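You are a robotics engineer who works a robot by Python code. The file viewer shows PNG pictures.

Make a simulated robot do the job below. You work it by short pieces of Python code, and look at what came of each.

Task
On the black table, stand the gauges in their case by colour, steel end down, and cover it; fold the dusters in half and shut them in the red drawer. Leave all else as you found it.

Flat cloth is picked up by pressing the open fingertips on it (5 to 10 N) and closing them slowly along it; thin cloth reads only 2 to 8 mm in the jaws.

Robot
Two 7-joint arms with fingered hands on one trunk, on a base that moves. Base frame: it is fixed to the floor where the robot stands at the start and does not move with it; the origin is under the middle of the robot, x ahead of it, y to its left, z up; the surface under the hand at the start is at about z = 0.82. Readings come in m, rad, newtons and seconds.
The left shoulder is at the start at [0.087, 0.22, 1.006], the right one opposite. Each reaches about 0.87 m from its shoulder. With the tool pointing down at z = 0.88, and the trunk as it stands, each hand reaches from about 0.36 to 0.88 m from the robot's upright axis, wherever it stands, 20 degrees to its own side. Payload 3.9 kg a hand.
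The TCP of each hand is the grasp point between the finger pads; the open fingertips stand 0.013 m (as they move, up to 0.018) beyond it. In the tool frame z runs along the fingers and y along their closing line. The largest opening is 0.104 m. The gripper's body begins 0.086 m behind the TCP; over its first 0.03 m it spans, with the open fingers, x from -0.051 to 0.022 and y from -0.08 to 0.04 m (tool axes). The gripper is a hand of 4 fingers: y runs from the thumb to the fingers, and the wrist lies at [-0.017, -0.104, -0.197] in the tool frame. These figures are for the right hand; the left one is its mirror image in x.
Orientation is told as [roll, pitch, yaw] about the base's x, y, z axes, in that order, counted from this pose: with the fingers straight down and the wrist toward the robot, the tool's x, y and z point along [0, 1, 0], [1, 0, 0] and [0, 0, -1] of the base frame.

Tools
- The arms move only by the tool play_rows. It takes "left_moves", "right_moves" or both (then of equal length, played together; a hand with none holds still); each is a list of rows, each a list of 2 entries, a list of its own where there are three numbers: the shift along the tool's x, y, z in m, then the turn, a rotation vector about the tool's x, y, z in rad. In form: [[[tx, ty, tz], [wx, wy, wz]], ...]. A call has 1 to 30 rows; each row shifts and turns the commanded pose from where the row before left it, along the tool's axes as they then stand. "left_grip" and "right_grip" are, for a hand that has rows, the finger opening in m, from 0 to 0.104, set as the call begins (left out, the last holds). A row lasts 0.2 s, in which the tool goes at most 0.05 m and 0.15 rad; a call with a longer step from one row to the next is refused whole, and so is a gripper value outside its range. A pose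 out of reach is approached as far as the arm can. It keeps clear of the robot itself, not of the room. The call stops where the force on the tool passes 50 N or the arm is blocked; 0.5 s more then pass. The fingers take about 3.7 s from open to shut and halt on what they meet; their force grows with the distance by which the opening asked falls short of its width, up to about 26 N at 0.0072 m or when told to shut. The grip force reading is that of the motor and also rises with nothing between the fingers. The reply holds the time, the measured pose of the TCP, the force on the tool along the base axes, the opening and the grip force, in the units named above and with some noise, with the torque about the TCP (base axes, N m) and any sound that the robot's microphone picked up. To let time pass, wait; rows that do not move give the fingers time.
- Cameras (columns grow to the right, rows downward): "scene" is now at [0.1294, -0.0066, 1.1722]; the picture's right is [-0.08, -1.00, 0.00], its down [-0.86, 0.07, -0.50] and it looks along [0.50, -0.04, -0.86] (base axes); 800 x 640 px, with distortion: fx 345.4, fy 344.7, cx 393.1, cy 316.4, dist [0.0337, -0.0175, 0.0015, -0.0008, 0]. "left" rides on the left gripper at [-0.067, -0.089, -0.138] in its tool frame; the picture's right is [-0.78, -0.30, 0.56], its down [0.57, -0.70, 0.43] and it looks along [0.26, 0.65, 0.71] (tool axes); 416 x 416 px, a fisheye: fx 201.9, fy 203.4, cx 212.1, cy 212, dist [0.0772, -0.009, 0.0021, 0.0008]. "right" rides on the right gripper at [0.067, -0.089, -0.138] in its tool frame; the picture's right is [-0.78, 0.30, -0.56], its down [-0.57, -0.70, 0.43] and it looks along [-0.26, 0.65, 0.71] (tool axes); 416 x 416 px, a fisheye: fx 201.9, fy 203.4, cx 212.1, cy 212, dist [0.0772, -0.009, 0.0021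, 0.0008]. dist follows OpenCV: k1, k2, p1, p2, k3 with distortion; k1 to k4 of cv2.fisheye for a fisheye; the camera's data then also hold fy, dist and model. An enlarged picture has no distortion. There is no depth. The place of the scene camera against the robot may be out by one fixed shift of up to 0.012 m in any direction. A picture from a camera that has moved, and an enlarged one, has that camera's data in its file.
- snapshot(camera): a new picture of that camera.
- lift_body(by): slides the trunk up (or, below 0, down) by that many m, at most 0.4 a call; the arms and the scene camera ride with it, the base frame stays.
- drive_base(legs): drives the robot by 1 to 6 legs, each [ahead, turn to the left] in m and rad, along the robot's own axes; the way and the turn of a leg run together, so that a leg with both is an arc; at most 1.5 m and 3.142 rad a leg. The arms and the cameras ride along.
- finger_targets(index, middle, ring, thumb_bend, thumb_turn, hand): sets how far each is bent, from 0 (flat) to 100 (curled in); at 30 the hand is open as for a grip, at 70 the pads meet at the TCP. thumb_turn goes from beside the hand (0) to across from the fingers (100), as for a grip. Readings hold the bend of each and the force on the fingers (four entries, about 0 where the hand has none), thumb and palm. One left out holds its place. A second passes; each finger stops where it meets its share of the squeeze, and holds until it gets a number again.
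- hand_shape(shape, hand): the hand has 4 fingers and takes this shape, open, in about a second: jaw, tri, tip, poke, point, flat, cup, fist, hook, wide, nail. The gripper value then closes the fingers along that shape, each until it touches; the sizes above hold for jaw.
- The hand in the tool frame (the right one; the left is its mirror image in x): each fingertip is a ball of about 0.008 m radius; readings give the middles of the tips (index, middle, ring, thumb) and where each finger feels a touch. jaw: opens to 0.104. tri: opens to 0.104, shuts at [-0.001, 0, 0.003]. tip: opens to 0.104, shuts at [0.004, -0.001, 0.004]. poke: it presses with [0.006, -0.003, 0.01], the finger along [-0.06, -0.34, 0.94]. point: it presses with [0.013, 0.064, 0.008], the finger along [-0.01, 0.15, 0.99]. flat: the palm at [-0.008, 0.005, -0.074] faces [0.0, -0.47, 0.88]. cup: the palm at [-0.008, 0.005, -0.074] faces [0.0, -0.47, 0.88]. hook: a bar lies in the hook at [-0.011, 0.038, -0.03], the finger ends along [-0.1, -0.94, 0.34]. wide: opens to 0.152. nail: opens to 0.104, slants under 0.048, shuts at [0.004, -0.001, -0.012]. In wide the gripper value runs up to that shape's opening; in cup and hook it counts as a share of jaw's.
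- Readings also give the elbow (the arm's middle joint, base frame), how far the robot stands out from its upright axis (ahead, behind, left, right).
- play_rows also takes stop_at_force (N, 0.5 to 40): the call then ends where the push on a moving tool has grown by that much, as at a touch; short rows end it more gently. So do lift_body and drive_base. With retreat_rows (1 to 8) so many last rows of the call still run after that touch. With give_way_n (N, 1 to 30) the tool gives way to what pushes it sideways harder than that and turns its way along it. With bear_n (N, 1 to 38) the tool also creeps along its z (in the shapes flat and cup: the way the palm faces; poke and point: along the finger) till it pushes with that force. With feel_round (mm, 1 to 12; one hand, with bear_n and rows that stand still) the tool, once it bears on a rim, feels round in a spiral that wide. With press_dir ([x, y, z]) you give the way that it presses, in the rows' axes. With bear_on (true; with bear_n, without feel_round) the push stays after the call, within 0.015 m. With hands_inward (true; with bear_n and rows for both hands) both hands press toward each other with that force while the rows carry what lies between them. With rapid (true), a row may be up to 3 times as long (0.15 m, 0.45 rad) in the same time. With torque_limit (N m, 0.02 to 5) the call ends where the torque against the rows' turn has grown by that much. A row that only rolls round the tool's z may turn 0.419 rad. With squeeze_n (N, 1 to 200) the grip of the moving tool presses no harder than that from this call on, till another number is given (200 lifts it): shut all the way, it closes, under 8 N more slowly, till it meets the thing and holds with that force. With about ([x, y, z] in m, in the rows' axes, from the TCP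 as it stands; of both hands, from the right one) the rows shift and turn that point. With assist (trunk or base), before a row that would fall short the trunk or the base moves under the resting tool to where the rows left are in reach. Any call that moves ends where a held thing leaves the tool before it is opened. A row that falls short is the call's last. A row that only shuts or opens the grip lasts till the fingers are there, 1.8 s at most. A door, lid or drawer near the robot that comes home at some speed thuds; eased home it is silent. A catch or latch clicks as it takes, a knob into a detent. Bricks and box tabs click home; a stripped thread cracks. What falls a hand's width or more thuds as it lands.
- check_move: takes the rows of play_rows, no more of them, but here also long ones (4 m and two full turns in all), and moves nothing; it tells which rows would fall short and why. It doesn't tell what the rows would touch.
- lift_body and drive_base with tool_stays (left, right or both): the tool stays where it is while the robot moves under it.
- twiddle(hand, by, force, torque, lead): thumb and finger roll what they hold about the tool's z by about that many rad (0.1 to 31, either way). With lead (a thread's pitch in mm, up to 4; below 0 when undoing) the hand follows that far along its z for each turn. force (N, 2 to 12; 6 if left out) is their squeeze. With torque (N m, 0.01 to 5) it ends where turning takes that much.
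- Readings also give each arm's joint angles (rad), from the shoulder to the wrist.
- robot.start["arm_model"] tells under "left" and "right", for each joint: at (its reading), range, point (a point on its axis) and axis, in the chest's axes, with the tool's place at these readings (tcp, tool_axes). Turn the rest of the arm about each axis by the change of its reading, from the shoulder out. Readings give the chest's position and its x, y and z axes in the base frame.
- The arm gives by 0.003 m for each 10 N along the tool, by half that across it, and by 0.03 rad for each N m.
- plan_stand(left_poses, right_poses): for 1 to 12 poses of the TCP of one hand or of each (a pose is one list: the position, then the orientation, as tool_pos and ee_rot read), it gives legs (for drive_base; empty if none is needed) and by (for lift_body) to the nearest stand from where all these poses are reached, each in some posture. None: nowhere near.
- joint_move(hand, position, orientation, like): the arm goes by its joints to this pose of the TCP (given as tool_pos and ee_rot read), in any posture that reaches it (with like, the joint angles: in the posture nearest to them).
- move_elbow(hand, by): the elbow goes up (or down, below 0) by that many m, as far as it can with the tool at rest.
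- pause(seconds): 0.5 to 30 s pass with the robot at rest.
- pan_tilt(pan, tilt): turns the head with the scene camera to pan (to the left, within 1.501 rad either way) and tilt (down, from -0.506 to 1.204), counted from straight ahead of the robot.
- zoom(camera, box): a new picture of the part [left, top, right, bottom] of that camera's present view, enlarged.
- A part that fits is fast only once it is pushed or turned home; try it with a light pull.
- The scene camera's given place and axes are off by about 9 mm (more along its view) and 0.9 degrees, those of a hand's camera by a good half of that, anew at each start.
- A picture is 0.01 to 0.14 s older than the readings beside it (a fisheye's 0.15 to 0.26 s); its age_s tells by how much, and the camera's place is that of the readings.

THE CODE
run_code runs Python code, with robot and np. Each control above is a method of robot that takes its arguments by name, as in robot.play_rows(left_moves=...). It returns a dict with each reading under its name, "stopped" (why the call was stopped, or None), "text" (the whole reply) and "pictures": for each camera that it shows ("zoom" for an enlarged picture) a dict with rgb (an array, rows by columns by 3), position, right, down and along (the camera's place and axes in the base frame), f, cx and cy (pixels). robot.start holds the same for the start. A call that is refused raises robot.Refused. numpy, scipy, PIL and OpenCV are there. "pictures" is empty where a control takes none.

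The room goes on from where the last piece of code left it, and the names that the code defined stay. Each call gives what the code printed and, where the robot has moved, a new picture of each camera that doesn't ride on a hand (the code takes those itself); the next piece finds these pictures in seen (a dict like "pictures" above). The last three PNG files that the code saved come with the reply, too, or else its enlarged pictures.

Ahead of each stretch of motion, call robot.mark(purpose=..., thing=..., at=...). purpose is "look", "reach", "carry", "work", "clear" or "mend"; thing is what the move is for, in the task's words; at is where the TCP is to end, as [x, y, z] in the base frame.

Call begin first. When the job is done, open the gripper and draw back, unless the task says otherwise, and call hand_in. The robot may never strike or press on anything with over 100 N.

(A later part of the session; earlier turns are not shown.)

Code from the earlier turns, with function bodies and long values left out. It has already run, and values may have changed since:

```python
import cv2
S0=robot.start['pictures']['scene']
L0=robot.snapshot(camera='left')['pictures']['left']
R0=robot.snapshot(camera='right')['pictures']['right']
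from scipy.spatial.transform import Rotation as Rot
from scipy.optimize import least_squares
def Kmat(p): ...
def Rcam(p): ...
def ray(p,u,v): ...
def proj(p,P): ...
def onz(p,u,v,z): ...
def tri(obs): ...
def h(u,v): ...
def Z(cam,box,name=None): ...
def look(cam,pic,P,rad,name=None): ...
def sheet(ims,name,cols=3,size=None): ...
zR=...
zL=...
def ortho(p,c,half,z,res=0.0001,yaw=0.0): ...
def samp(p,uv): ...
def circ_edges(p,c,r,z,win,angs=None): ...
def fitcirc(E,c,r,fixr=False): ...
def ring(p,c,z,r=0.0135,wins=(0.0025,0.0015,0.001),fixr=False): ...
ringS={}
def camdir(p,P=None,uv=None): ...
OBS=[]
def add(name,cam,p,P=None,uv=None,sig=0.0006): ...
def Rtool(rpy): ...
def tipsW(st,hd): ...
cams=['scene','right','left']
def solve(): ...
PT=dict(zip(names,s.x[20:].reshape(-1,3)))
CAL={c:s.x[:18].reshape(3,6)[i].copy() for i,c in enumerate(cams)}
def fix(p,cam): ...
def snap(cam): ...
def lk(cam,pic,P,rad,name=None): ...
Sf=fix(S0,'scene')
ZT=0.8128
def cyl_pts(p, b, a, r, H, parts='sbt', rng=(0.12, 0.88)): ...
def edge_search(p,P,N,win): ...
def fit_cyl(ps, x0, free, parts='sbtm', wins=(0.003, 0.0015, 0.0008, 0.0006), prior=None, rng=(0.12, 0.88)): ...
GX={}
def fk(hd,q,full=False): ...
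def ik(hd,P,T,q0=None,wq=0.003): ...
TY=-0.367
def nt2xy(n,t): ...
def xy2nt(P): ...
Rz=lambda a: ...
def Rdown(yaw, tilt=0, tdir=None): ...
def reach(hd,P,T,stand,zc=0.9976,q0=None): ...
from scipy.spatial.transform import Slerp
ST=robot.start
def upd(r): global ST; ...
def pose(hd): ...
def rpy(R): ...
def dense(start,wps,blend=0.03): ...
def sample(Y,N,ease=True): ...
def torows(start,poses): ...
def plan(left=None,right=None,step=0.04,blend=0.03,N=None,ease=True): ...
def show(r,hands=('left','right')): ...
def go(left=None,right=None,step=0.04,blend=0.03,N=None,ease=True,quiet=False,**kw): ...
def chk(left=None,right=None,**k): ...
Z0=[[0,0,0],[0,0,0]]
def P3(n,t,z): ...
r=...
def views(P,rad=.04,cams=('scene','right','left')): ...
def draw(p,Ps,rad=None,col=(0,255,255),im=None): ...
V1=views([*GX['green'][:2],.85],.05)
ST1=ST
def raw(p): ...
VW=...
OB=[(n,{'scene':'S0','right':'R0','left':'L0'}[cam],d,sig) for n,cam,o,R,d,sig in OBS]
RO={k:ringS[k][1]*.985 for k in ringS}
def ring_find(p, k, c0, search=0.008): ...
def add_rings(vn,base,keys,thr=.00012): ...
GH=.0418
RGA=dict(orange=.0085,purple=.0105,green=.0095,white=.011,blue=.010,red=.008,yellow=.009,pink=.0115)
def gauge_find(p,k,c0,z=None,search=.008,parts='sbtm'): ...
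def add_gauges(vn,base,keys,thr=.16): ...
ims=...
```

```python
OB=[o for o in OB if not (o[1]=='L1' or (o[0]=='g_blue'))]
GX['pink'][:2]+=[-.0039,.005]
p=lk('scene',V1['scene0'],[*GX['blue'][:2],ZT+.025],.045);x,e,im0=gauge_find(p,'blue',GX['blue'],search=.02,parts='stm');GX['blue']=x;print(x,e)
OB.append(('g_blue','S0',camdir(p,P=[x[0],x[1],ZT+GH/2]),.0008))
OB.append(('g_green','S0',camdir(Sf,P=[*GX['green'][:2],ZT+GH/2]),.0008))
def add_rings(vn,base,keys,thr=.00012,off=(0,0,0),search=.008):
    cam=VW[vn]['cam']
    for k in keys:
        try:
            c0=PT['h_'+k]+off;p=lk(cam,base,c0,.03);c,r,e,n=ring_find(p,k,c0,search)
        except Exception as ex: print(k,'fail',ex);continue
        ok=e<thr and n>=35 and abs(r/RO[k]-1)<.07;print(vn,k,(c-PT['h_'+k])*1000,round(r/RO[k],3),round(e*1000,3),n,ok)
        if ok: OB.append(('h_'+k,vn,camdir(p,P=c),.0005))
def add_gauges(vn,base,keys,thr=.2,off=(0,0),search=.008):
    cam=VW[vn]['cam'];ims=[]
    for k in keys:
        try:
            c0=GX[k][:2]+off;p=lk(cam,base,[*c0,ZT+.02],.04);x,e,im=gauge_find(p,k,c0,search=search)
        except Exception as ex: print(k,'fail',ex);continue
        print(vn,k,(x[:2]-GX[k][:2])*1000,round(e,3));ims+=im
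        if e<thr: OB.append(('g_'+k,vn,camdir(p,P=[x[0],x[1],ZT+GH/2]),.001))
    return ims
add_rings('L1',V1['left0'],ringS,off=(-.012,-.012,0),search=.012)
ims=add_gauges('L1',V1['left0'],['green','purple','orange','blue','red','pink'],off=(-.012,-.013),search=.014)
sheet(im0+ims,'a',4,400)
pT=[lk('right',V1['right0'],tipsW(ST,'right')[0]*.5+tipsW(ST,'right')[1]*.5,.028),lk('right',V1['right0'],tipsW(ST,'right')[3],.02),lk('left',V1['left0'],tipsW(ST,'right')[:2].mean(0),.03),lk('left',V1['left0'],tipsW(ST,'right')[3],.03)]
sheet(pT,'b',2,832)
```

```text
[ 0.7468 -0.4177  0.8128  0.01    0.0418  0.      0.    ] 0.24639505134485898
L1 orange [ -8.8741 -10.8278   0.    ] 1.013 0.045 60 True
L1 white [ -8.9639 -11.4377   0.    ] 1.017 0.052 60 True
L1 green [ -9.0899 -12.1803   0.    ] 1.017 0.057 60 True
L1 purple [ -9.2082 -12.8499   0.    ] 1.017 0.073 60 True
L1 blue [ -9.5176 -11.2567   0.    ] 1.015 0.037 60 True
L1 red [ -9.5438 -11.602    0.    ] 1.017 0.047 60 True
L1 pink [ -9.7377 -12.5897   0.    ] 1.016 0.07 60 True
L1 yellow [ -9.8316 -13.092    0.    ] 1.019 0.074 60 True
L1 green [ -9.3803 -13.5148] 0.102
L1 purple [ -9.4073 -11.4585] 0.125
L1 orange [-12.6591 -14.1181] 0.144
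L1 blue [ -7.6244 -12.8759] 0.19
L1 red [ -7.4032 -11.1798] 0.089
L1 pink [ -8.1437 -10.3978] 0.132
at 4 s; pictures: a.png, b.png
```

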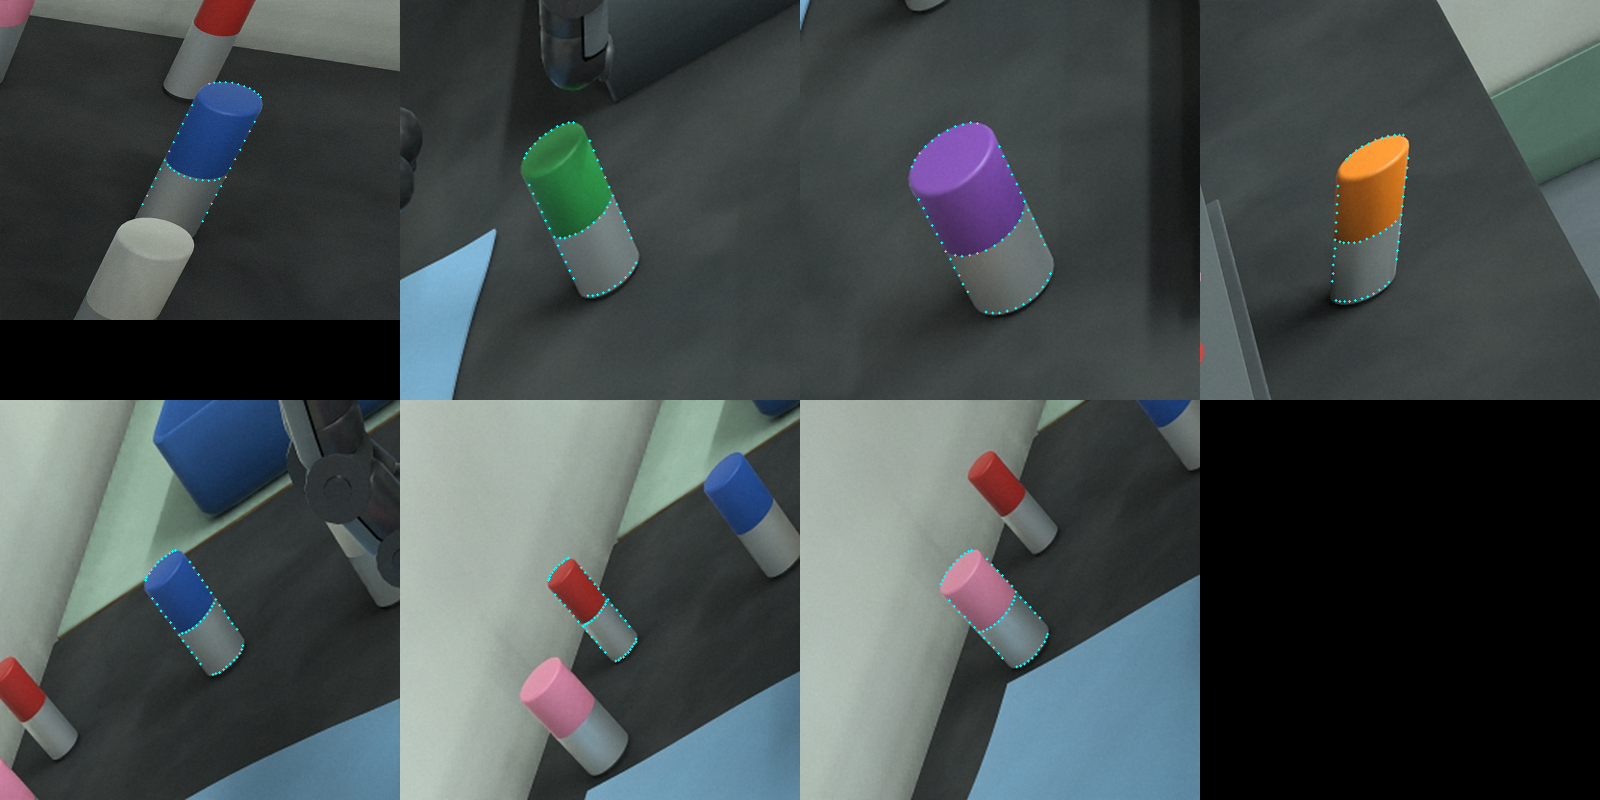

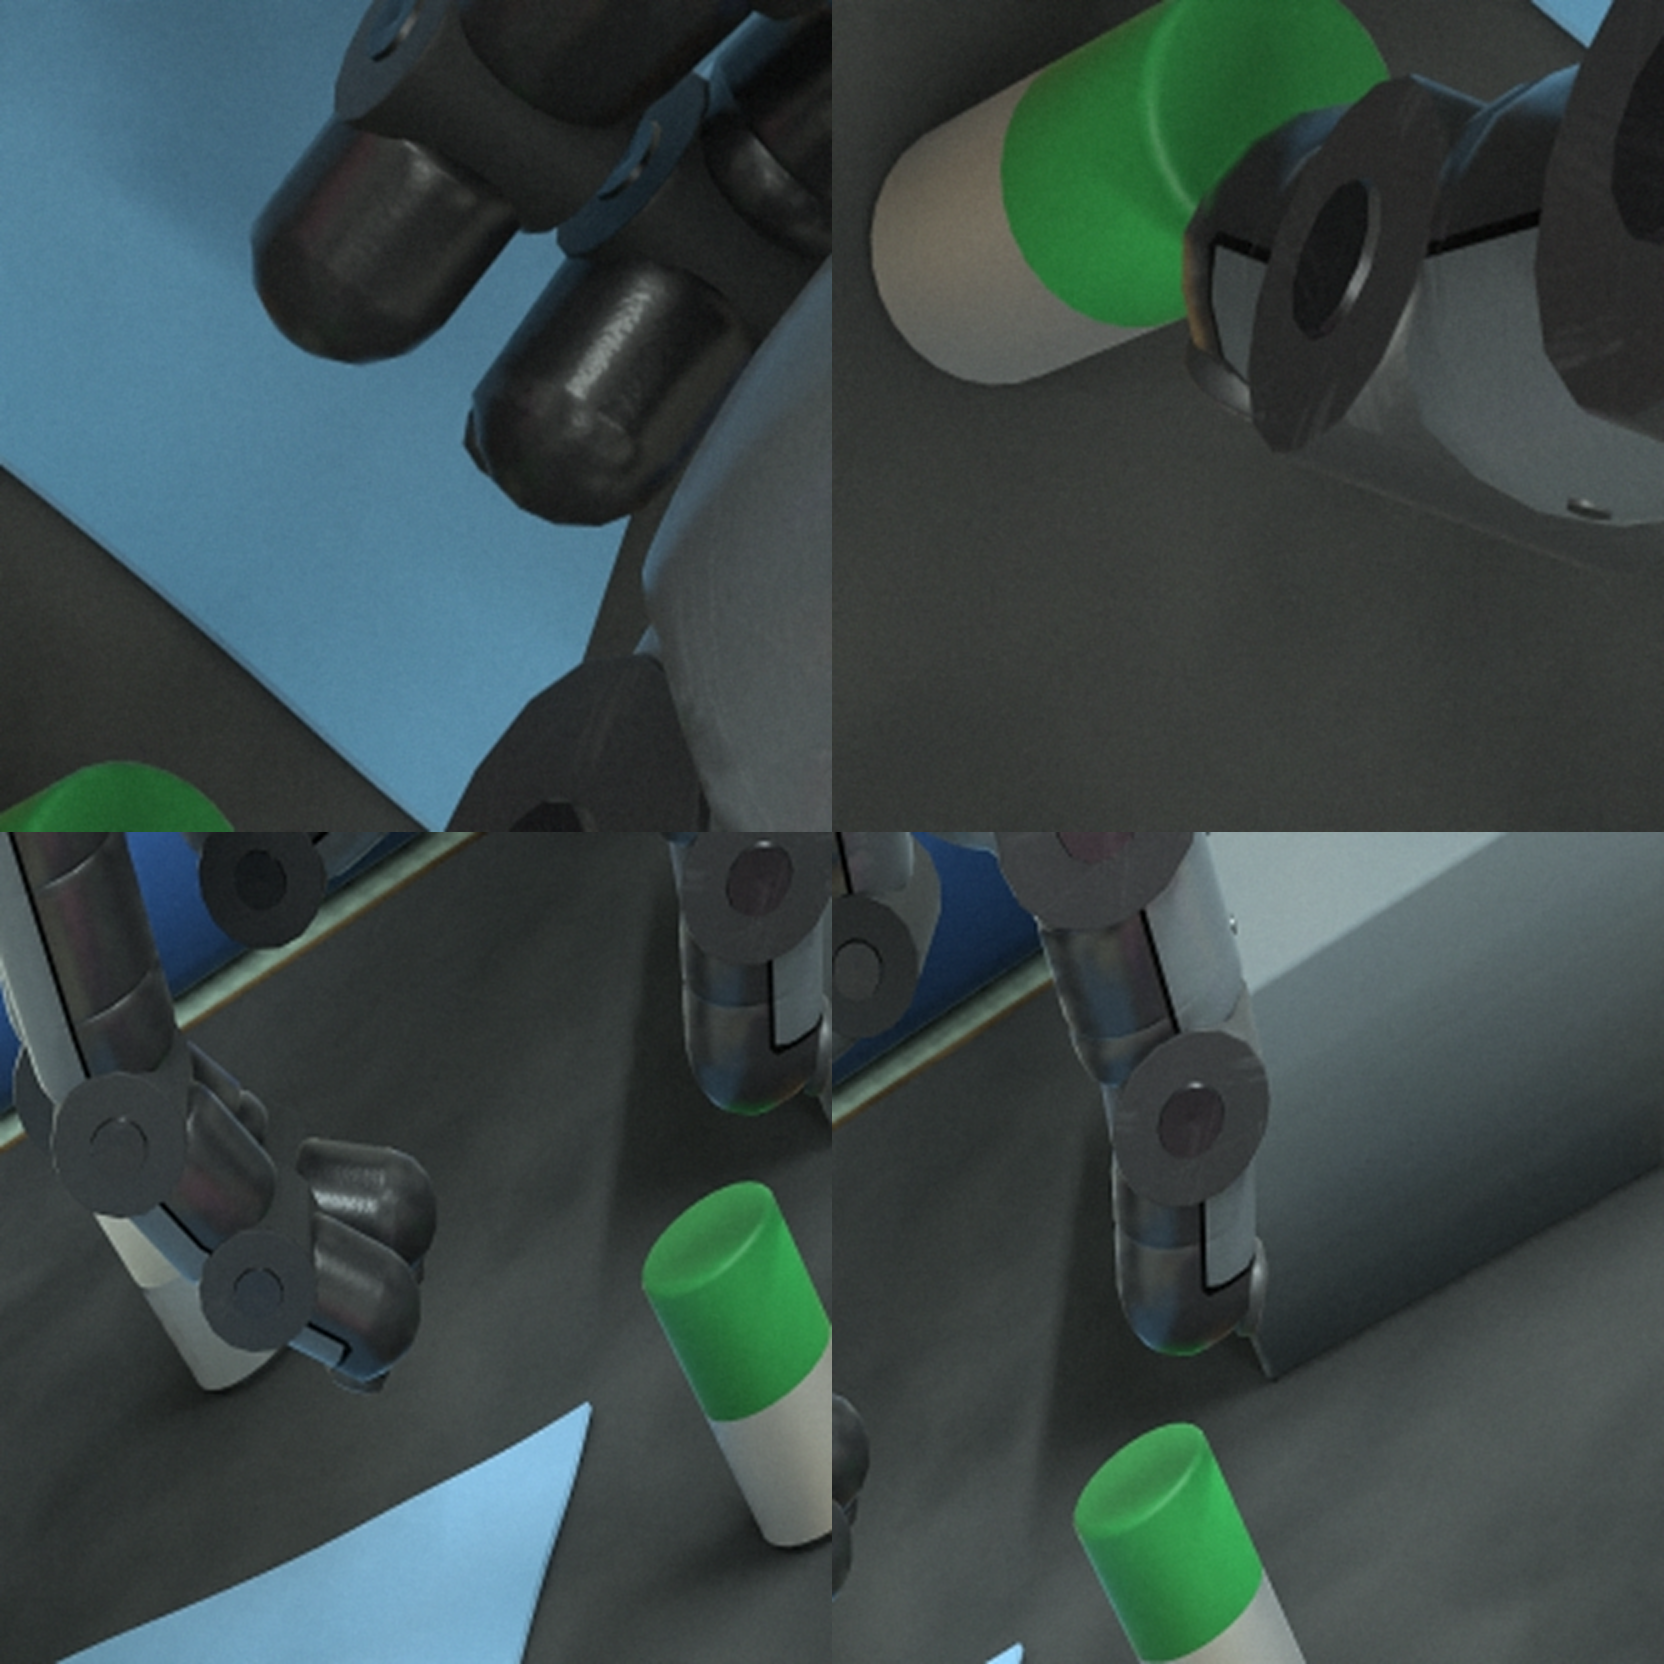

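```python
hh=lambda u,v:((u+.5)/2-.5,(v+.5)/2-.5)
TIP=[] # (hand view giving the tool state, tip index, seeing view, dir, sigma m)
for i,vn,p,uv,sg in ((0,'R1',pT[0],hh(358,258),.0007),(1,'R1',pT[0],hh(585,420),.0007),(3,'R1',pT[1],hh(478,268),.002),(0,'L1',pT[2],hh(360,478),.001),(1,'L1',pT[2],hh(378,373),.001),(3,'L1',pT[3],hh(353,456),.001),(3,'S0',V1['scene'],(415,258),.0015)):
    TIP.append(('R1',i,vn,camdir(p,uv=uv),sg))
for i,p,uv,sg in ((0,zR[4],(634-416,537-416),.001),(1,zR[4],(742-416,615-416),.001)): TIP.append(('R0',i,'R0',camdir(p,uv=uv),sg))
for i,p,uv,sg in ((0,zL[3],(337,528-416),.001),(1,zL[3],(221,622-416),.001),(3,zL[4],(622-416,575-416),.0015)): TIP.append(('L0',i,'L0',camdir(p,uv=uv),sg))
def BA(verbose=True):
    global PT,CAL,DV,ZT,ZH
    names=sorted(set(o[0] for o in OB));hv=[v for v in VW if 'st' in VW[v]];ni={n:i for i,n in enumerate(names)}
    X0=[PT[n] if n in PT else np.r_[GX[n[2:]][:2],ZT+GH/2] for n in names]
    def unpack(x): return x[:18].reshape(3,6),x[18:20],x[20:20+6*len(hv)].reshape(-1,6),x[20+6*len(hv):].reshape(-1,3)
    def f(x):
        C,(zh,zt),D,P=unpack(x);cp={};tl={}
        for v,w in VW.items():
            c=C[cams.index(w['cam'])];R=Rcam(w['pic']);o=w['pic']['position']+R@c[:3];R=R@Rot.from_rotvec(c[3:]).as_matrix()
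            if v in hv:
                d=D[hv.index(v)];tp=np.array(w['st'][w['cam']+'_tool_pos']);Q=Rot.from_rotvec(d[3:]).as_matrix();o=tp+d[:3]+Q@(o-tp);R=Q@R
                tl[v]=tp+d[:3]+(tipsW(w['st'],w['cam'])-tp)@Q.T
            cp[v]=(o,R)
        r=[]
        for n,v,d,sig in OB:
            o,R=cp[v];u=P[ni[n]]-o;r+=list((u/np.linalg.norm(u)-R@d)/sig)
        for tv,i,v,d,sg in TIP:
            o,R=cp[v];u=tl[tv][i]-o;r+=list((u-R@d*np.linalg.norm(u))/sg)
        for c,(sp,sr) in zip(C,((.008,.009),(.0035,.006),(.0035,.006))): r+=list(c[:3]/sp)+list(c[3:]/sr)
        for d in D: r+=list(d[:3]/.0025)+list(d[3:]/.005)
        for i,v in enumerate(hv):
            for j in range(i):
                if VW[v]['cam']==VW[hv[j]]['cam']:
                    dq=np.linalg.norm(np.array(VW[v]['st'][VW[v]['cam']+'_joint angles'])-VW[hv[j]]['st'][VW[v]['cam']+'_joint angles'])
                    r+=list((D[i]-D[j])/np.r_[[.0007+.002*dq]*3,[.003+.003*dq]*3])
        for n,p in zip(names,P): r.append((p[2]-zh)/.0001 if n[0]=='h' else (p[2]-zt-.0016)/.0004 if n[0]=='c' else (p[2]-zt-GH/2)/.0002)
        return np.array(r)
    so=least_squares(f,np.r_[np.concatenate([CAL[c] for c in cams]),.843,.813,np.zeros(6*len(hv)),np.ravel(X0)],loss='soft_l1',x_scale=.001)
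    C,(ZH,ZT),D,P=unpack(so.x);CAL={c:C[i].copy() for i,c in enumerate(cams)};DV=dict(zip(hv,D));PT=dict(zip(names,P))
    for n in names:
        if n[0]=='g': GX[n[2:]][:3]=[*PT[n][:2],ZT]
    if verbose:
        print('cost',so.cost,'max',abs(so.fun).max(),'ZH,ZT',ZH,ZT);print(C*1000)
        for v in DV: print(v,DV[v]*1000)
BA()
for k,v in PT.items(): print(k,v,xy2nt(v))
```

```text
cost 21.96557185045497 max 3.6823595442409163 ZH,ZT 0.8491911870253144 0.8194529806945989
[[ -4.5087  -0.8748   5.1513   3.1685  -7.6329 -14.2257]
 [ -1.7851   5.3071 -12.8883  -3.8697  -4.9806   1.1347]
 [ -0.1891   1.7041  -0.7604  -1.1198   2.5464  16.7671]]
R0 [ 1.4372  0.703   1.1741  0.6025 -0.8122 -0.6084]
L0 [-2.753  -0.9916  0.1187 -0.7935  0.474  -0.9889]
R1 [ 1.128   0.2886  1.1713  0.8534 -0.2059 -2.469 ]
L1 [-0.7737 -0.4069 -2.9954  0.999  -2.0997 -1.7374]
c_blueFL [ 0.9422 -0.1307  0.8211] [0.9263 0.2161]
c_blueNL [ 0.7085 -0.0321  0.8208] [0.6728 0.2243]
c_blueNR [ 0.6143 -0.2618  0.8212] [ 0.6673 -0.0239]
c_creamFR [ 0.9448 -0.1096  0.8211] [0.9212 0.2367]
c_creamNR [ 0.7123 -0.0117  0.8208] [0.6691 0.2447]
c_pinkFR [ 0.6792 -0.0063  0.8209] [0.6363 0.2379]
c_pinkNL [0.5429 0.3222 0.8211] [0.3912 0.4955]
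c_pinkNR [0.4478 0.0918 0.8209] [0.3851 0.2464]
g_blue [ 0.7323 -0.4099  0.8403] [ 0.8306 -0.1198]
g_green [ 0.594  -0.2012  0.8404] [0.6266 0.0253]
g_orange [ 0.4163 -0.075   0.8404] [0.4155 0.0794]
g_pink [ 0.833  -0.3752  0.8404] [ 0.9121 -0.0513]
g_purple [ 0.6158 -0.0688  0.8404] [0.5995 0.1568]
g_red [ 0.8183 -0.4496  0.8403] [ 0.9252 -0.126 ]
g_white [ 0.657  -0.3575  0.8404] [ 0.7415 -0.0979]
g_yellow [1.0263 0.038  0.8404] [0.9443 0.4037]
h_blue [ 0.5034 -0.0241  0.8492] [0.4785 0.1581]
h_green [ 0.5134 -0.1159  0.8492] [0.5208 0.076 ]
h_orange [ 0.5432 -0.0398  0.8492] [0.5214 0.1577]
h_pink [ 0.4736 -0.1003  0.8492] [0.478  0.0763]
h_purple [ 0.4985 -0.154   0.8492] [0.5206 0.0352]
h_red [ 0.4884 -0.0623  0.8492] [0.4782 0.1171]
h_white [ 0.5284 -0.0778  0.8492] [0.5211 0.1169]
h_yellow [ 0.4586 -0.1384  0.8492] [0.4777 0.0354]
at 4 s; pictures: none, as the robot has not moved
```

```python
GH=.041
for k in RO: RO[k]*=.983
for k in RGA: RGA[k]*=.99
DR=DV['R1'][:3].copy()
def grasp_pos(k,R,d,depth=.0075,loc=(-.0012,.001,.0035)):
    return np.r_[GX[k][:2],ZT+GH-depth]-R@np.array(loc)-d
Rg=Rdown(TY);g=grasp_pos('green',Rg,DR);print(g)
robot.mark(purpose='reach',thing='green gauge',at=g.tolist())
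go(right=[(g+[0,0,.02],Rg),(g,Rg)],step=.012,blend=.008,right_grip=.034)
r=upd(robot.play_rows(right_moves=[Z0],right_grip=0.0,squeeze_n=12));show(r,['right']);print(r['right_fingertips'],r['right_bend'])
V=views([*GX['green'][:2],.845],.04);sheet([V[c] for c in('scene','right','left')],'a',3,530)
```

```text
[ 0.5923 -0.2     0.8553]
t 5.4 stopped: None
  right [ 0.5919 -0.2001  0.8553] [-0.005 -0.002 -0.365] F [0.2, -0.1, 0.3] w 0.0328 gf 0.0 ff [0.1, 0.1, 0.0, 0.0, 0.0, 0.0] q [ 0.96  1.09 -0.59  1.81 -2.27  1.65 -2.09]
  >> right joints allow a turn about the tool's z of: [5.411, -0.698]
t 7.1 stopped: None
  right [ 0.5922 -0.2003  0.8553] [-0.005  0.    -0.365] F [0.1, -0.3, 0.4] w 0.0104 gf 8.8 ff [4.4, 3.5, 0.1, 0.2, 7.7, 0.1] q [ 0.96  1.09 -0.59  1.81 -2.27  1.65 -2.09]
  >> right joints allow a turn about the tool's z of: [5.411, -0.698]
[[0.0083, 0.0109, 0.0041], [-0.0108, 0.0124, 0.0037], [-0.0297, -0.007, -0.0575], [-0.0001, -0.0165, 0.0033]] [67.0, 67.0, 98.0, 64.0, 100.0]
at 7 s; pictures: scene, a.png
```

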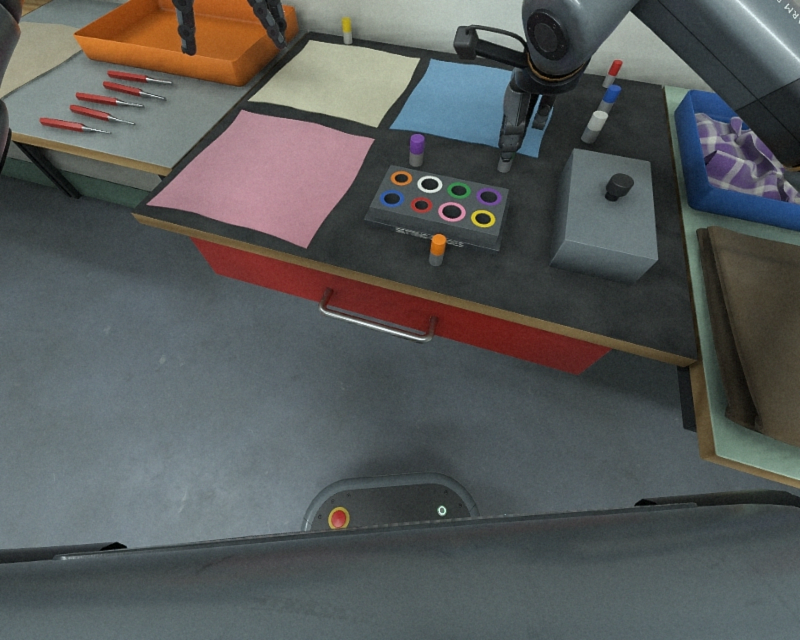

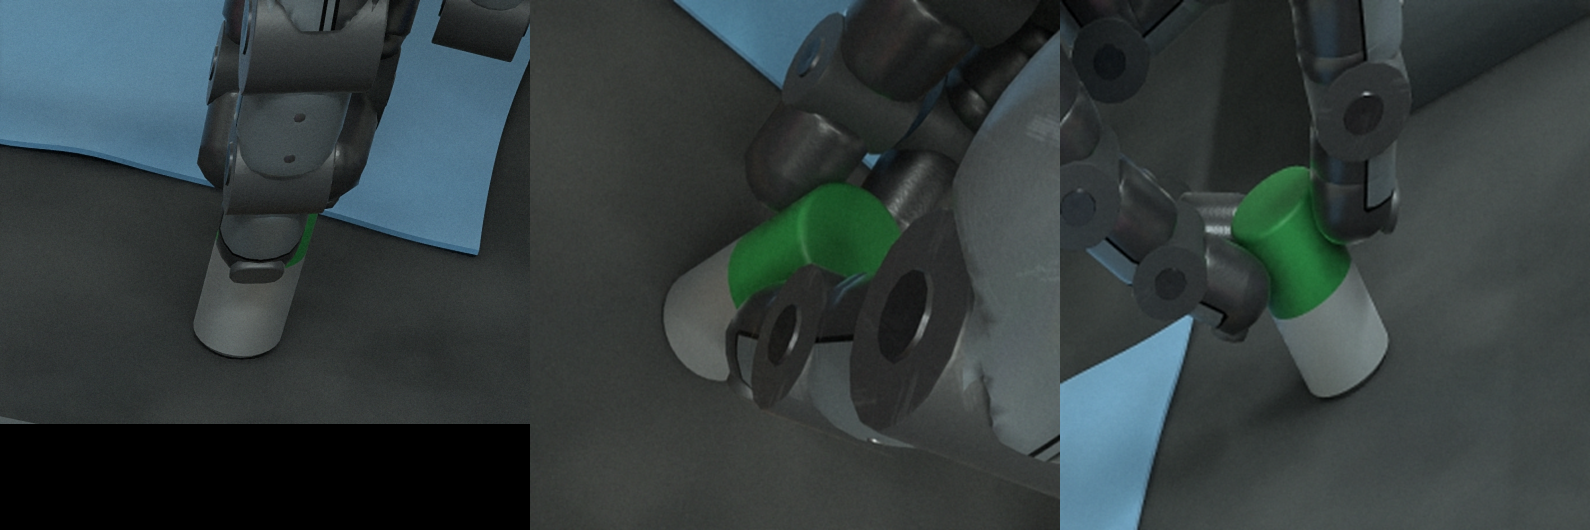

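```python
DCUR={'left':DV['L1'].copy(),'right':DV['R1'].copy(),'scene':np.zeros(6)}
def fix(p,cam,d=None,tp=None):
    p=raw(p);q=dict(p);R=Rcam(p);c=CAL[cam];o=np.array(p['position'])+R@c[:3];R=R@Rot.from_rotvec(c[3:]).as_matrix()
    d=DCUR[cam] if d is None else d
    tp=(pose(cam)[0] if cam!='scene' else o) if tp is None else tp
    Q=Rot.from_rotvec(d[3:]).as_matrix();q['position']=tp+d[:3]+Q@(o-tp);q['right'],q['down'],q['along']=(Q@R).T;q['raw']=p;q['cam']=cam;return q
FILLED=set()
def localize(cam,keys=None,search=.005,pr=(.003,.004),gauges=(),verbose=True):
    base=snap(cam);ob=[]
    for k in (ringS if keys is None else keys):
        if k in FILLED: continue
        try:
            c0=PT['h_'+k];p=lk(cam,base,c0,.028);c,r,e,n=ring_find(p,k,c0,search)
        except Exception as ex: continue
        if e<.00011 and n>=35 and abs(r/RO[k]-1)<.04: ob.append((PT['h_'+k],camdir(p,P=c),k))
    for k in gauges:
        try:
            b=PT['h_'+k]*[1,1,0]+[0,0,ZF] if k in FILLED else np.r_[GX[k][:2],ZT]
            p=lk(cam,base,b+[0,0,.02],.04);x,e,im=gauge_find(p,k,b,b[2],search)
        except Exception as ex: continue
        if e<.2: ob.append((b+[0,0,GH/2],camdir(p,P=x[:3]+[0,0,GH/2]),'g'+k))
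    if not ob: print(cam,'nothing to localize on');return base
    d0=DCUR[cam].copy()
    def f(d):
        q=fix(base,cam,d);R=Rcam(q);r=[]
        for P,dd,k in ob: u=P-q['position'];r+=list((u-R@dd*np.linalg.norm(u))/.00015)
        return np.r_[r,(d-d0)/np.r_[[pr[0]]*3,[pr[1]]*3]]
    so=least_squares(f,d0,loss='soft_l1',x_scale=.001);DCUR[cam]=so.x
    if verbose: print(cam,'localized on',[o[2] for o in ob],'d mm',so.x*1000,'res',round(abs(so.fun[:-6]).max()*.15,2))
    return fix(base,cam)
def held_fit(k,b0,cams_,parts=None,a0=(0,0),name='a',search=.004,zs=.001):
    ps=[lk(c,snap(c),np.array(b0)+[0,0,.012],.033) for c in cams_];parts=parts or ['sbm']*len(ps)
    g=np.arange(-search,search+1e-9,.0007);D=np.array([[a,b,c] for a in g for b in g for c in(-zs,0,zs)]);sc=0
    ax=np.array([*a0,1.]);ax/=np.linalg.norm(ax)
    for p,pa in zip(ps,parts):
        P,N=cyl_pts(p,np.array(b0),ax,RGA[k],GH,pa,(.05,.55))
        S=lambda d:samp(p,proj(p,(D[:,None]+P+d*N).reshape(-1,3))).reshape(len(D),-1,3)
        sc=sc+np.minimum(np.nan_to_num(np.linalg.norm(S(.0006)-S(-.0006),axis=2)),25).mean(1)
    b=np.array(b0)+D[np.argmax(sc)]
    x,e,ims=fit_cyl(ps,[*b,RGA[k],GH,*a0],[0,1,2,5,6],parts,wins=(.0012,.0008,.0006,.0005),rng=(.05,.55),prior=[.003,.003,.002,1,1,.1,.1])
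    H=PT['h_'+k];t=np.arange(40)*np.pi/20
    for p,im in zip(ps,ims):
        for q in proj(p,H+RO[k]*np.c_[np.cos(t),np.sin(t),0*t]): cv2.circle(im,(int(round(q[0])),int(round(q[1]))),1 if im.shape[1]<500 else 2,(255,0,0),-1)
    sheet(ims,name,3,600);print('gauge foot - hole mm',(x[:3]-H)*1000,'tilt',x[5:],'res',round(e,3));return x
def carry_to(k,b0,R=None,hover=.005,clear=.014,via=(),**kw):
    # b0: true foot of the held gauge now
    p,R0=pose('right' if 'hd' not in kw else kw['hd']);hd=kw.pop('hd','right');R=R0 if R is None else R
    loc=R0.T@(b0-p-DCUR[hd][:3]);tgt=PT['h_'+k]+[0,0,hover]-R@loc-DCUR[hd][:3]
    robot.mark(purpose='carry',thing=k+' gauge',at=(tgt-[0,0,hover+.02]).tolist())
    zc=tgt[2]-hover+clear
    go(**{hd:[([p[0],p[1],zc],R0),*via,([tgt[0],tgt[1],zc],R),(tgt,R)]},blend=.02,**kw)
    p,R1=pose(hd);return p+DCUR[hd][:3]+R1@loc
b=carry_to('green',np.r_[GX['green'][:2],ZT]+Rg@[0,-.0015,0],Rg,step=.03)
d0=DCUR['right'].copy();localize('right');localize('left');localize('scene',pr=(.001,.001))
x=held_fit('green',b+DCUR['right'][:3]-d0[:3],['scene','right','left'])
```

```text
t 9.1 stopped: None
  right [ 0.5138 -0.1156  0.8896] [ 0.    -0.003 -0.37 ] F [0.2, -0.2, -0.4] w 0.0094 gf 12.2 ff [6.4, 5.2, 0.1, 0.0, 11.0, 0.0] q [ 1.27  1.09 -0.83  2.01 -2.09  1.8  -1.74]
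  >> right joints allow a turn about the tool's z of: [5.236, -1.047]
right localized on ['orange', 'white', 'green', 'purple', 'blue', 'red', 'pink', 'yellow'] d mm [ 1.0115 -0.6395  3.1856 -0.7481  0.1141 -4.1764] res 0.07
left localized on ['orange', 'white', 'green', 'blue', 'red', 'pink', 'yellow'] d mm [-1.5306 -0.0769 -3.2547  1.1254 -1.3644 -4.0415] res 0.04
scene localized on ['orange', 'white', 'green', 'purple', 'blue', 'red', 'pink', 'yellow'] d mm [ 0.1347  0.0513 -0.079  -0.2181  0.1096  0.1811] res 0.08
gauge foot - hole mm [-0.1663 -2.2122  6.5391] tilt [0.0124 0.0051] res 0.086
at 9 s; pictures: scene, a.png
```

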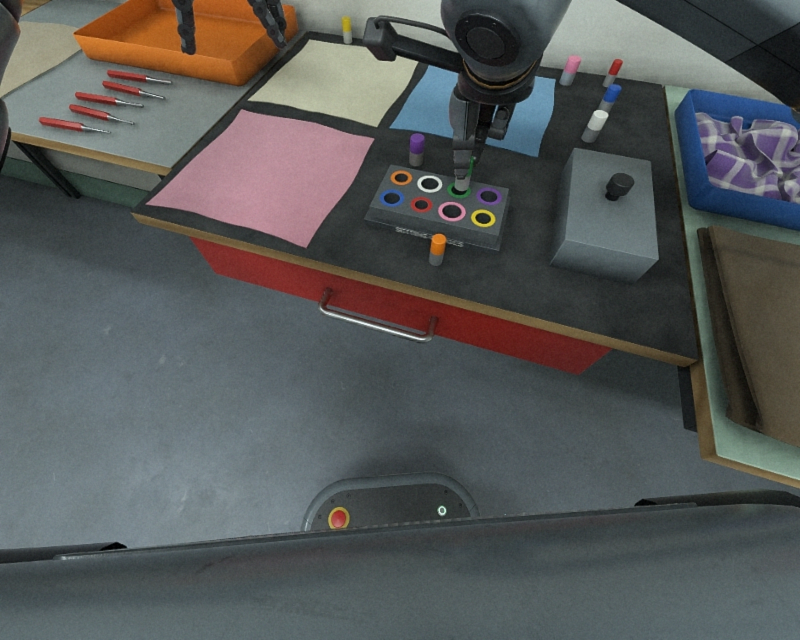

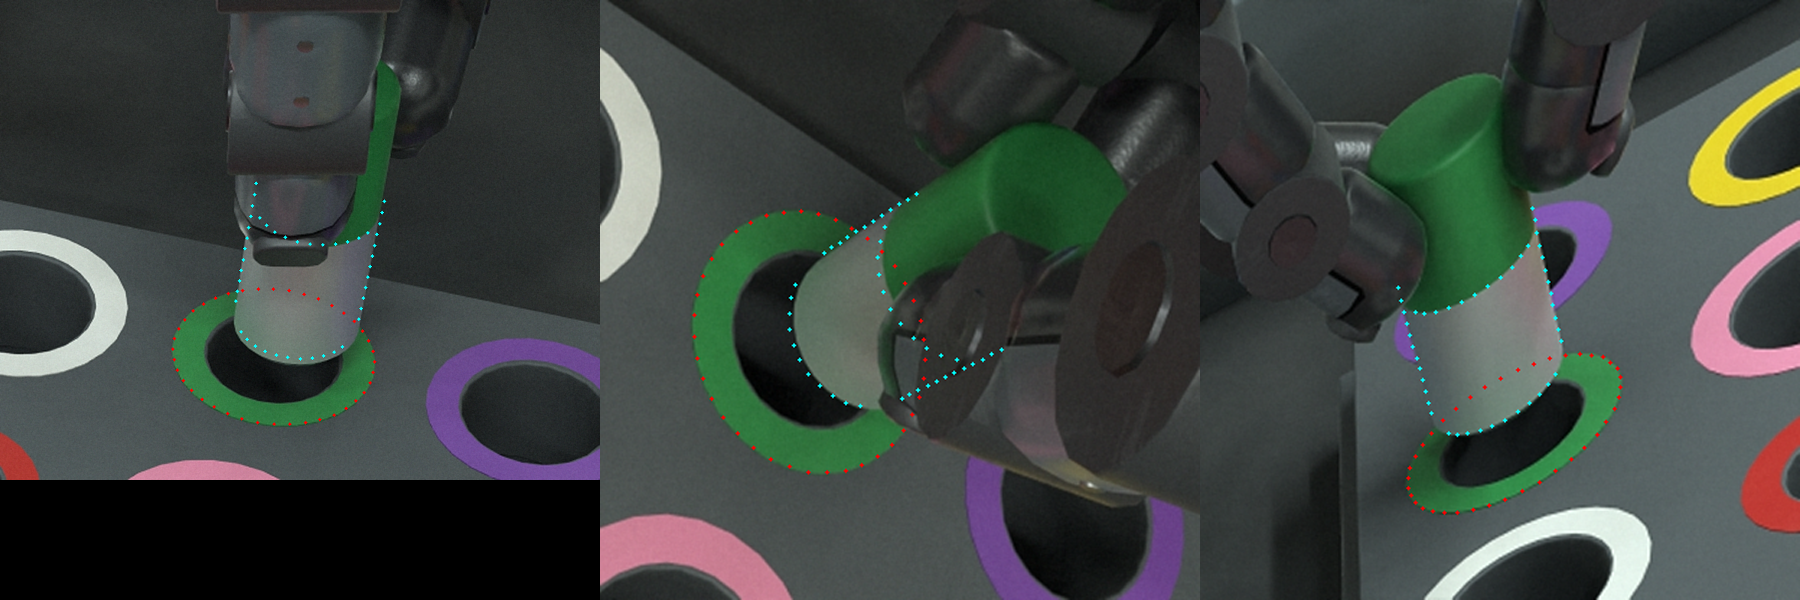

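```python
def insert(k,x,hd='right',depth=.024,force=4,untilt=False):
    p,R=pose(hd);e=x[:3]-PT['h_'+k];a=np.array([x[5],x[6],1.]);a/=np.linalg.norm(a)
    foot=x[:3]-DCUR[hd][:3];R2=R
    if untilt:
        Q=Rot.from_rotvec(np.cross(a,[0,0,1.])).as_matrix();R2=Q@R;p2=foot+Q@(p-foot);lat=-e[:2]
    else: p2=p;lat=-e[:2]-a[:2]*.004
    p1=p2+np.r_[lat,-(e[2]-.003)];poses=[(p1,R2),(p1-[0,0,.0015],R2)]
    n=int(round((depth+.0015)/.004))
    poses+=[(p1-[0,0,.0015+(depth+.0015)*(i+1)/n],R2) for i in range(n)]
    r=upd(robot.play_rows(**{hd+'_moves':torows((p,R),poses)},stop_at_force=force));show(r,[hd])
    d=(p2[2]-pose(hd)[0][2]-e[2]);print('depth in hole mm',round(d*1000,1),'lateral miss',(pose(hd)[0]-p1)[:2]*1000);return d
d=insert('green',x)
V=views(PT['h_green']+[0,0,.01],.04);sheet([V[c] for c in('scene','right','left')],'a',3,530)
```

```text
t 11.3 stopped: stopped in row 8 (right hand): the force on the tool changed by as much as was asked; the commanded pose now lies on the row's line, as far along as the tool got
  right [ 0.514  -0.113   0.8672] [ 0.    -0.003 -0.37 ] F [-0.5, -0.2, 1.1] w 0.0094 gf 11.9 ff [7.0, 5.8, 0.0, 0.0, 11.8, 0.1] q [ 1.24  1.08 -0.86  2.02 -2.13  1.77 -1.72]
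  >> right joints allow a turn about the tool's z of: [5.061, -1.047] | stopped in row 8 (right hand): the force on the tool changed by as much as was asked; the commanded pose now lies on the row's line, as far along as the tool got
depth in hole mm 15.9 lateral miss [0.0832 0.408 ]
at 11 s; pictures: scene, a.png
```

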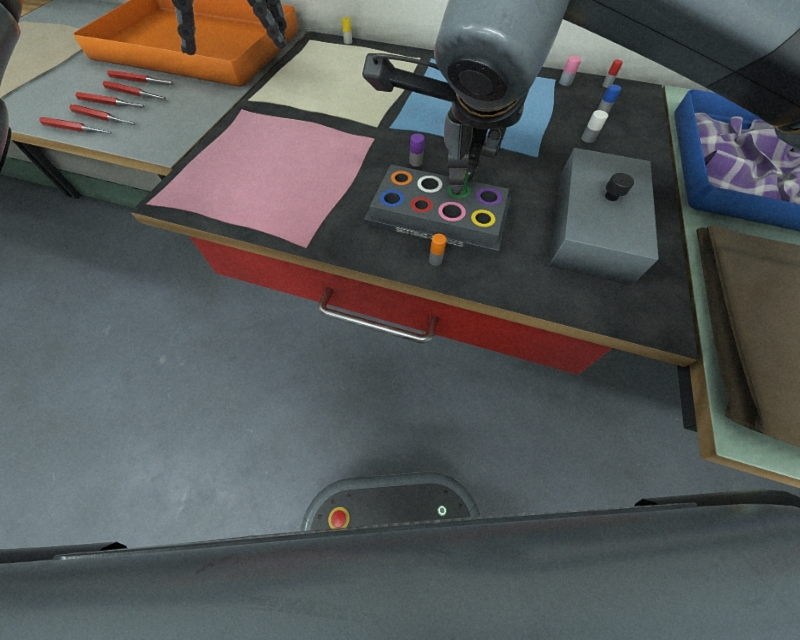

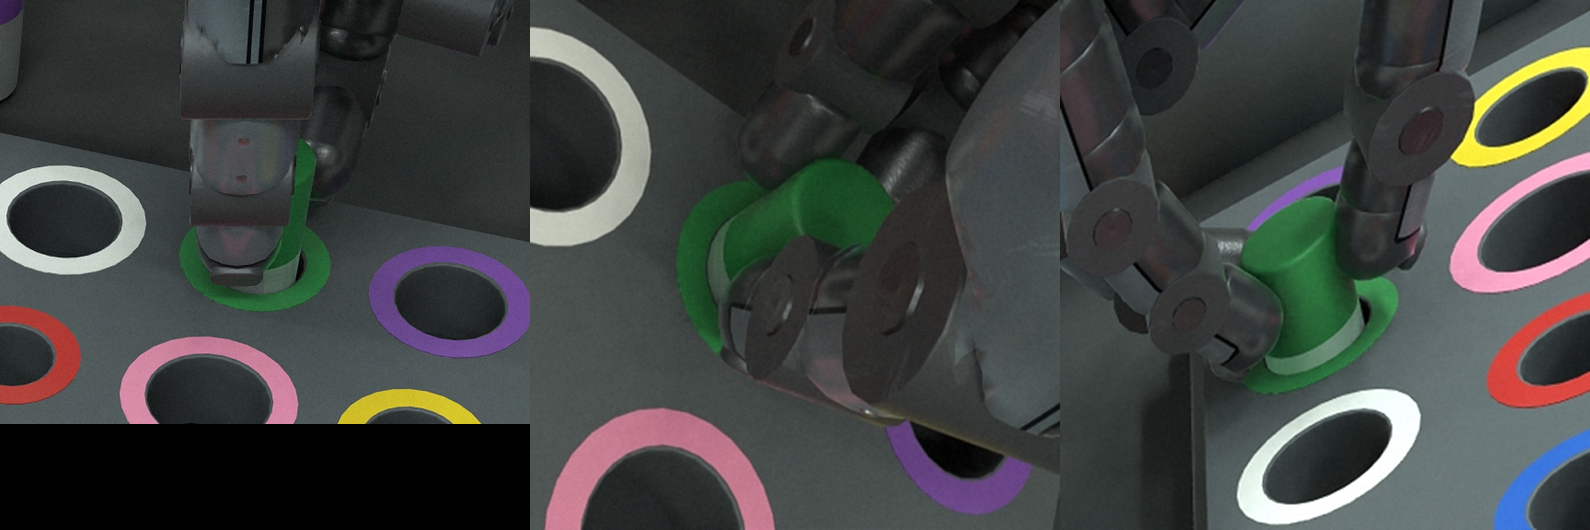

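```python
b=snap('right');ims=[]
for k in('white','pink'):
    p=lk('right',b,PT['h_'+k],.022);im=np.clip((p['rgb']/255.)**.55*330,0,255).astype(np.uint8);im=cv2.resize(im,(832,832),interpolation=cv2.INTER_CUBIC)
    t=np.arange(0,24)*np.pi/12
    for dz,col in((.016,(255,0,0)),(.020,(0,255,255))):
        for q in proj(p,PT['h_'+k]+(RGA[k]+.0008)*np.c_[np.cos(t),np.sin(t),0*t]-[0,0,dz]): cv2.circle(im,(int(q[0]*2+.5),int(q[1]*2+.5)),2,col,-1)
    ims.append(im)
sheet(ims,'a',2)
```

```text
at 11 s; pictures: a.png
```

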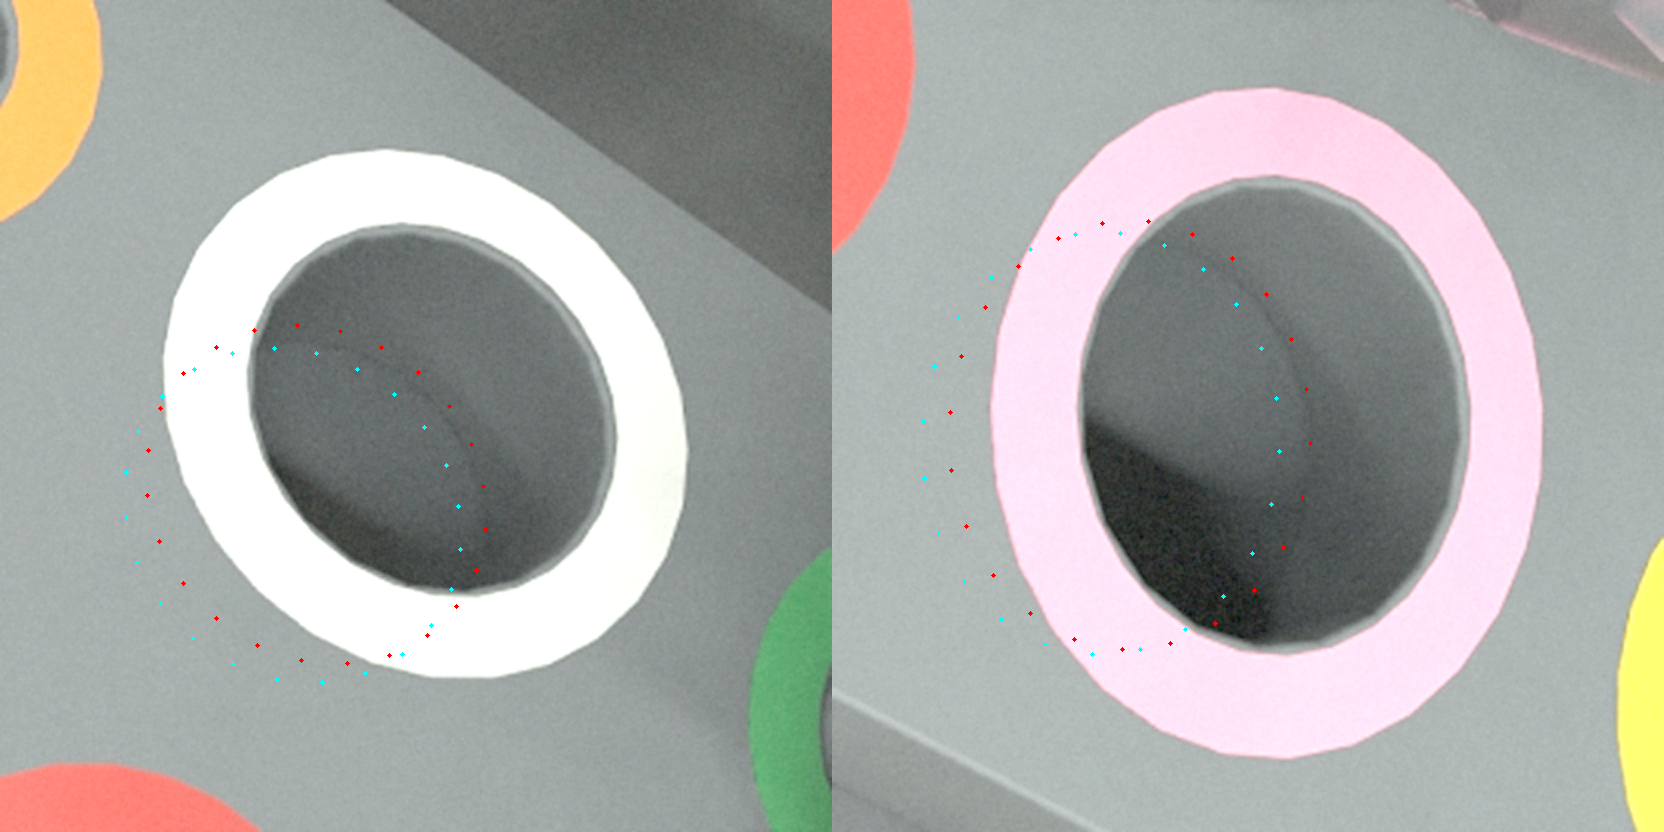

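```python
ZF=ZH-.017
def release(k,hd='right',w=.026):
    robot.mark(purpose='clear',thing=k+' gauge',at=(pose(hd)[0]+[0,0,.03]).tolist())
    r=upd(robot.play_rows(**{hd+'_moves':[Z0],hd+'_grip':w}));FILLED.add(k);print('released',r[hd+'_grip_width'],r[hd+'_wrist_force'],r[hd+'_finger forces'])
def check_grasp(k,hd='right',cams_=None,loc=(-.0012,.001,.0035)):
    p=lk(hd,snap(hd),[*GX[k][:2],ZT+.025],.04);x,e,im=gauge_find(p,k,GX[k],search=.006)
    P,R=pose(hd);l=R.T@(np.r_[x[:2],ZT+GH-.0075]-P-DCUR[hd][:3]);print(k,'in tool frame mm',l*1000,'off by',(l-loc)*1000,'res',round(e,3))
    V=views([*GX[k][:2],.848],.045,cams_ or [c for c in('scene','right','left') if c!=hd]);sheet(im+[V[c] for c in V if c[-1]!='0'],'a',3,530);return x,l
release('green')
g=grasp_pos('purple',Rg,np.array([.0011,-.0003,.002]));robot.mark(purpose='reach',thing='purple gauge',at=g.tolist())
p=pose('right')[0]
go(right=[([p[0],p[1],.902],Rg),([g[0],g[1],.895],Rg),(g,Rg)],step=.03,blend=.016,right_grip=.036)
x,l=check_grasp('purple')
```

```text
released 0.0248 [0.2, -0.1, -0.1] [0.1, 0.1, 0.0, 0.1, 0.0, 0.0]
t 14.6 stopped: None
  right [ 0.614  -0.0669  0.8547] [ 0.003  0.002 -0.368] F [0.1, -0.1, 0.1] w 0.0331 gf 0.1 ff [0.1, 0.0, 0.0, 0.0, 0.0, 0.1] q [ 1.35  0.82 -0.97  1.59 -2.23  1.65 -1.85]
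  >> right joints allow a turn about the tool's z of: [1.745, -0.873]
purple in tool frame mm [-0.8597  1.6548  4.9268] off by [0.3403 0.6548 1.4268] res 0.059
at 15 s; pictures: scene, a.png
```

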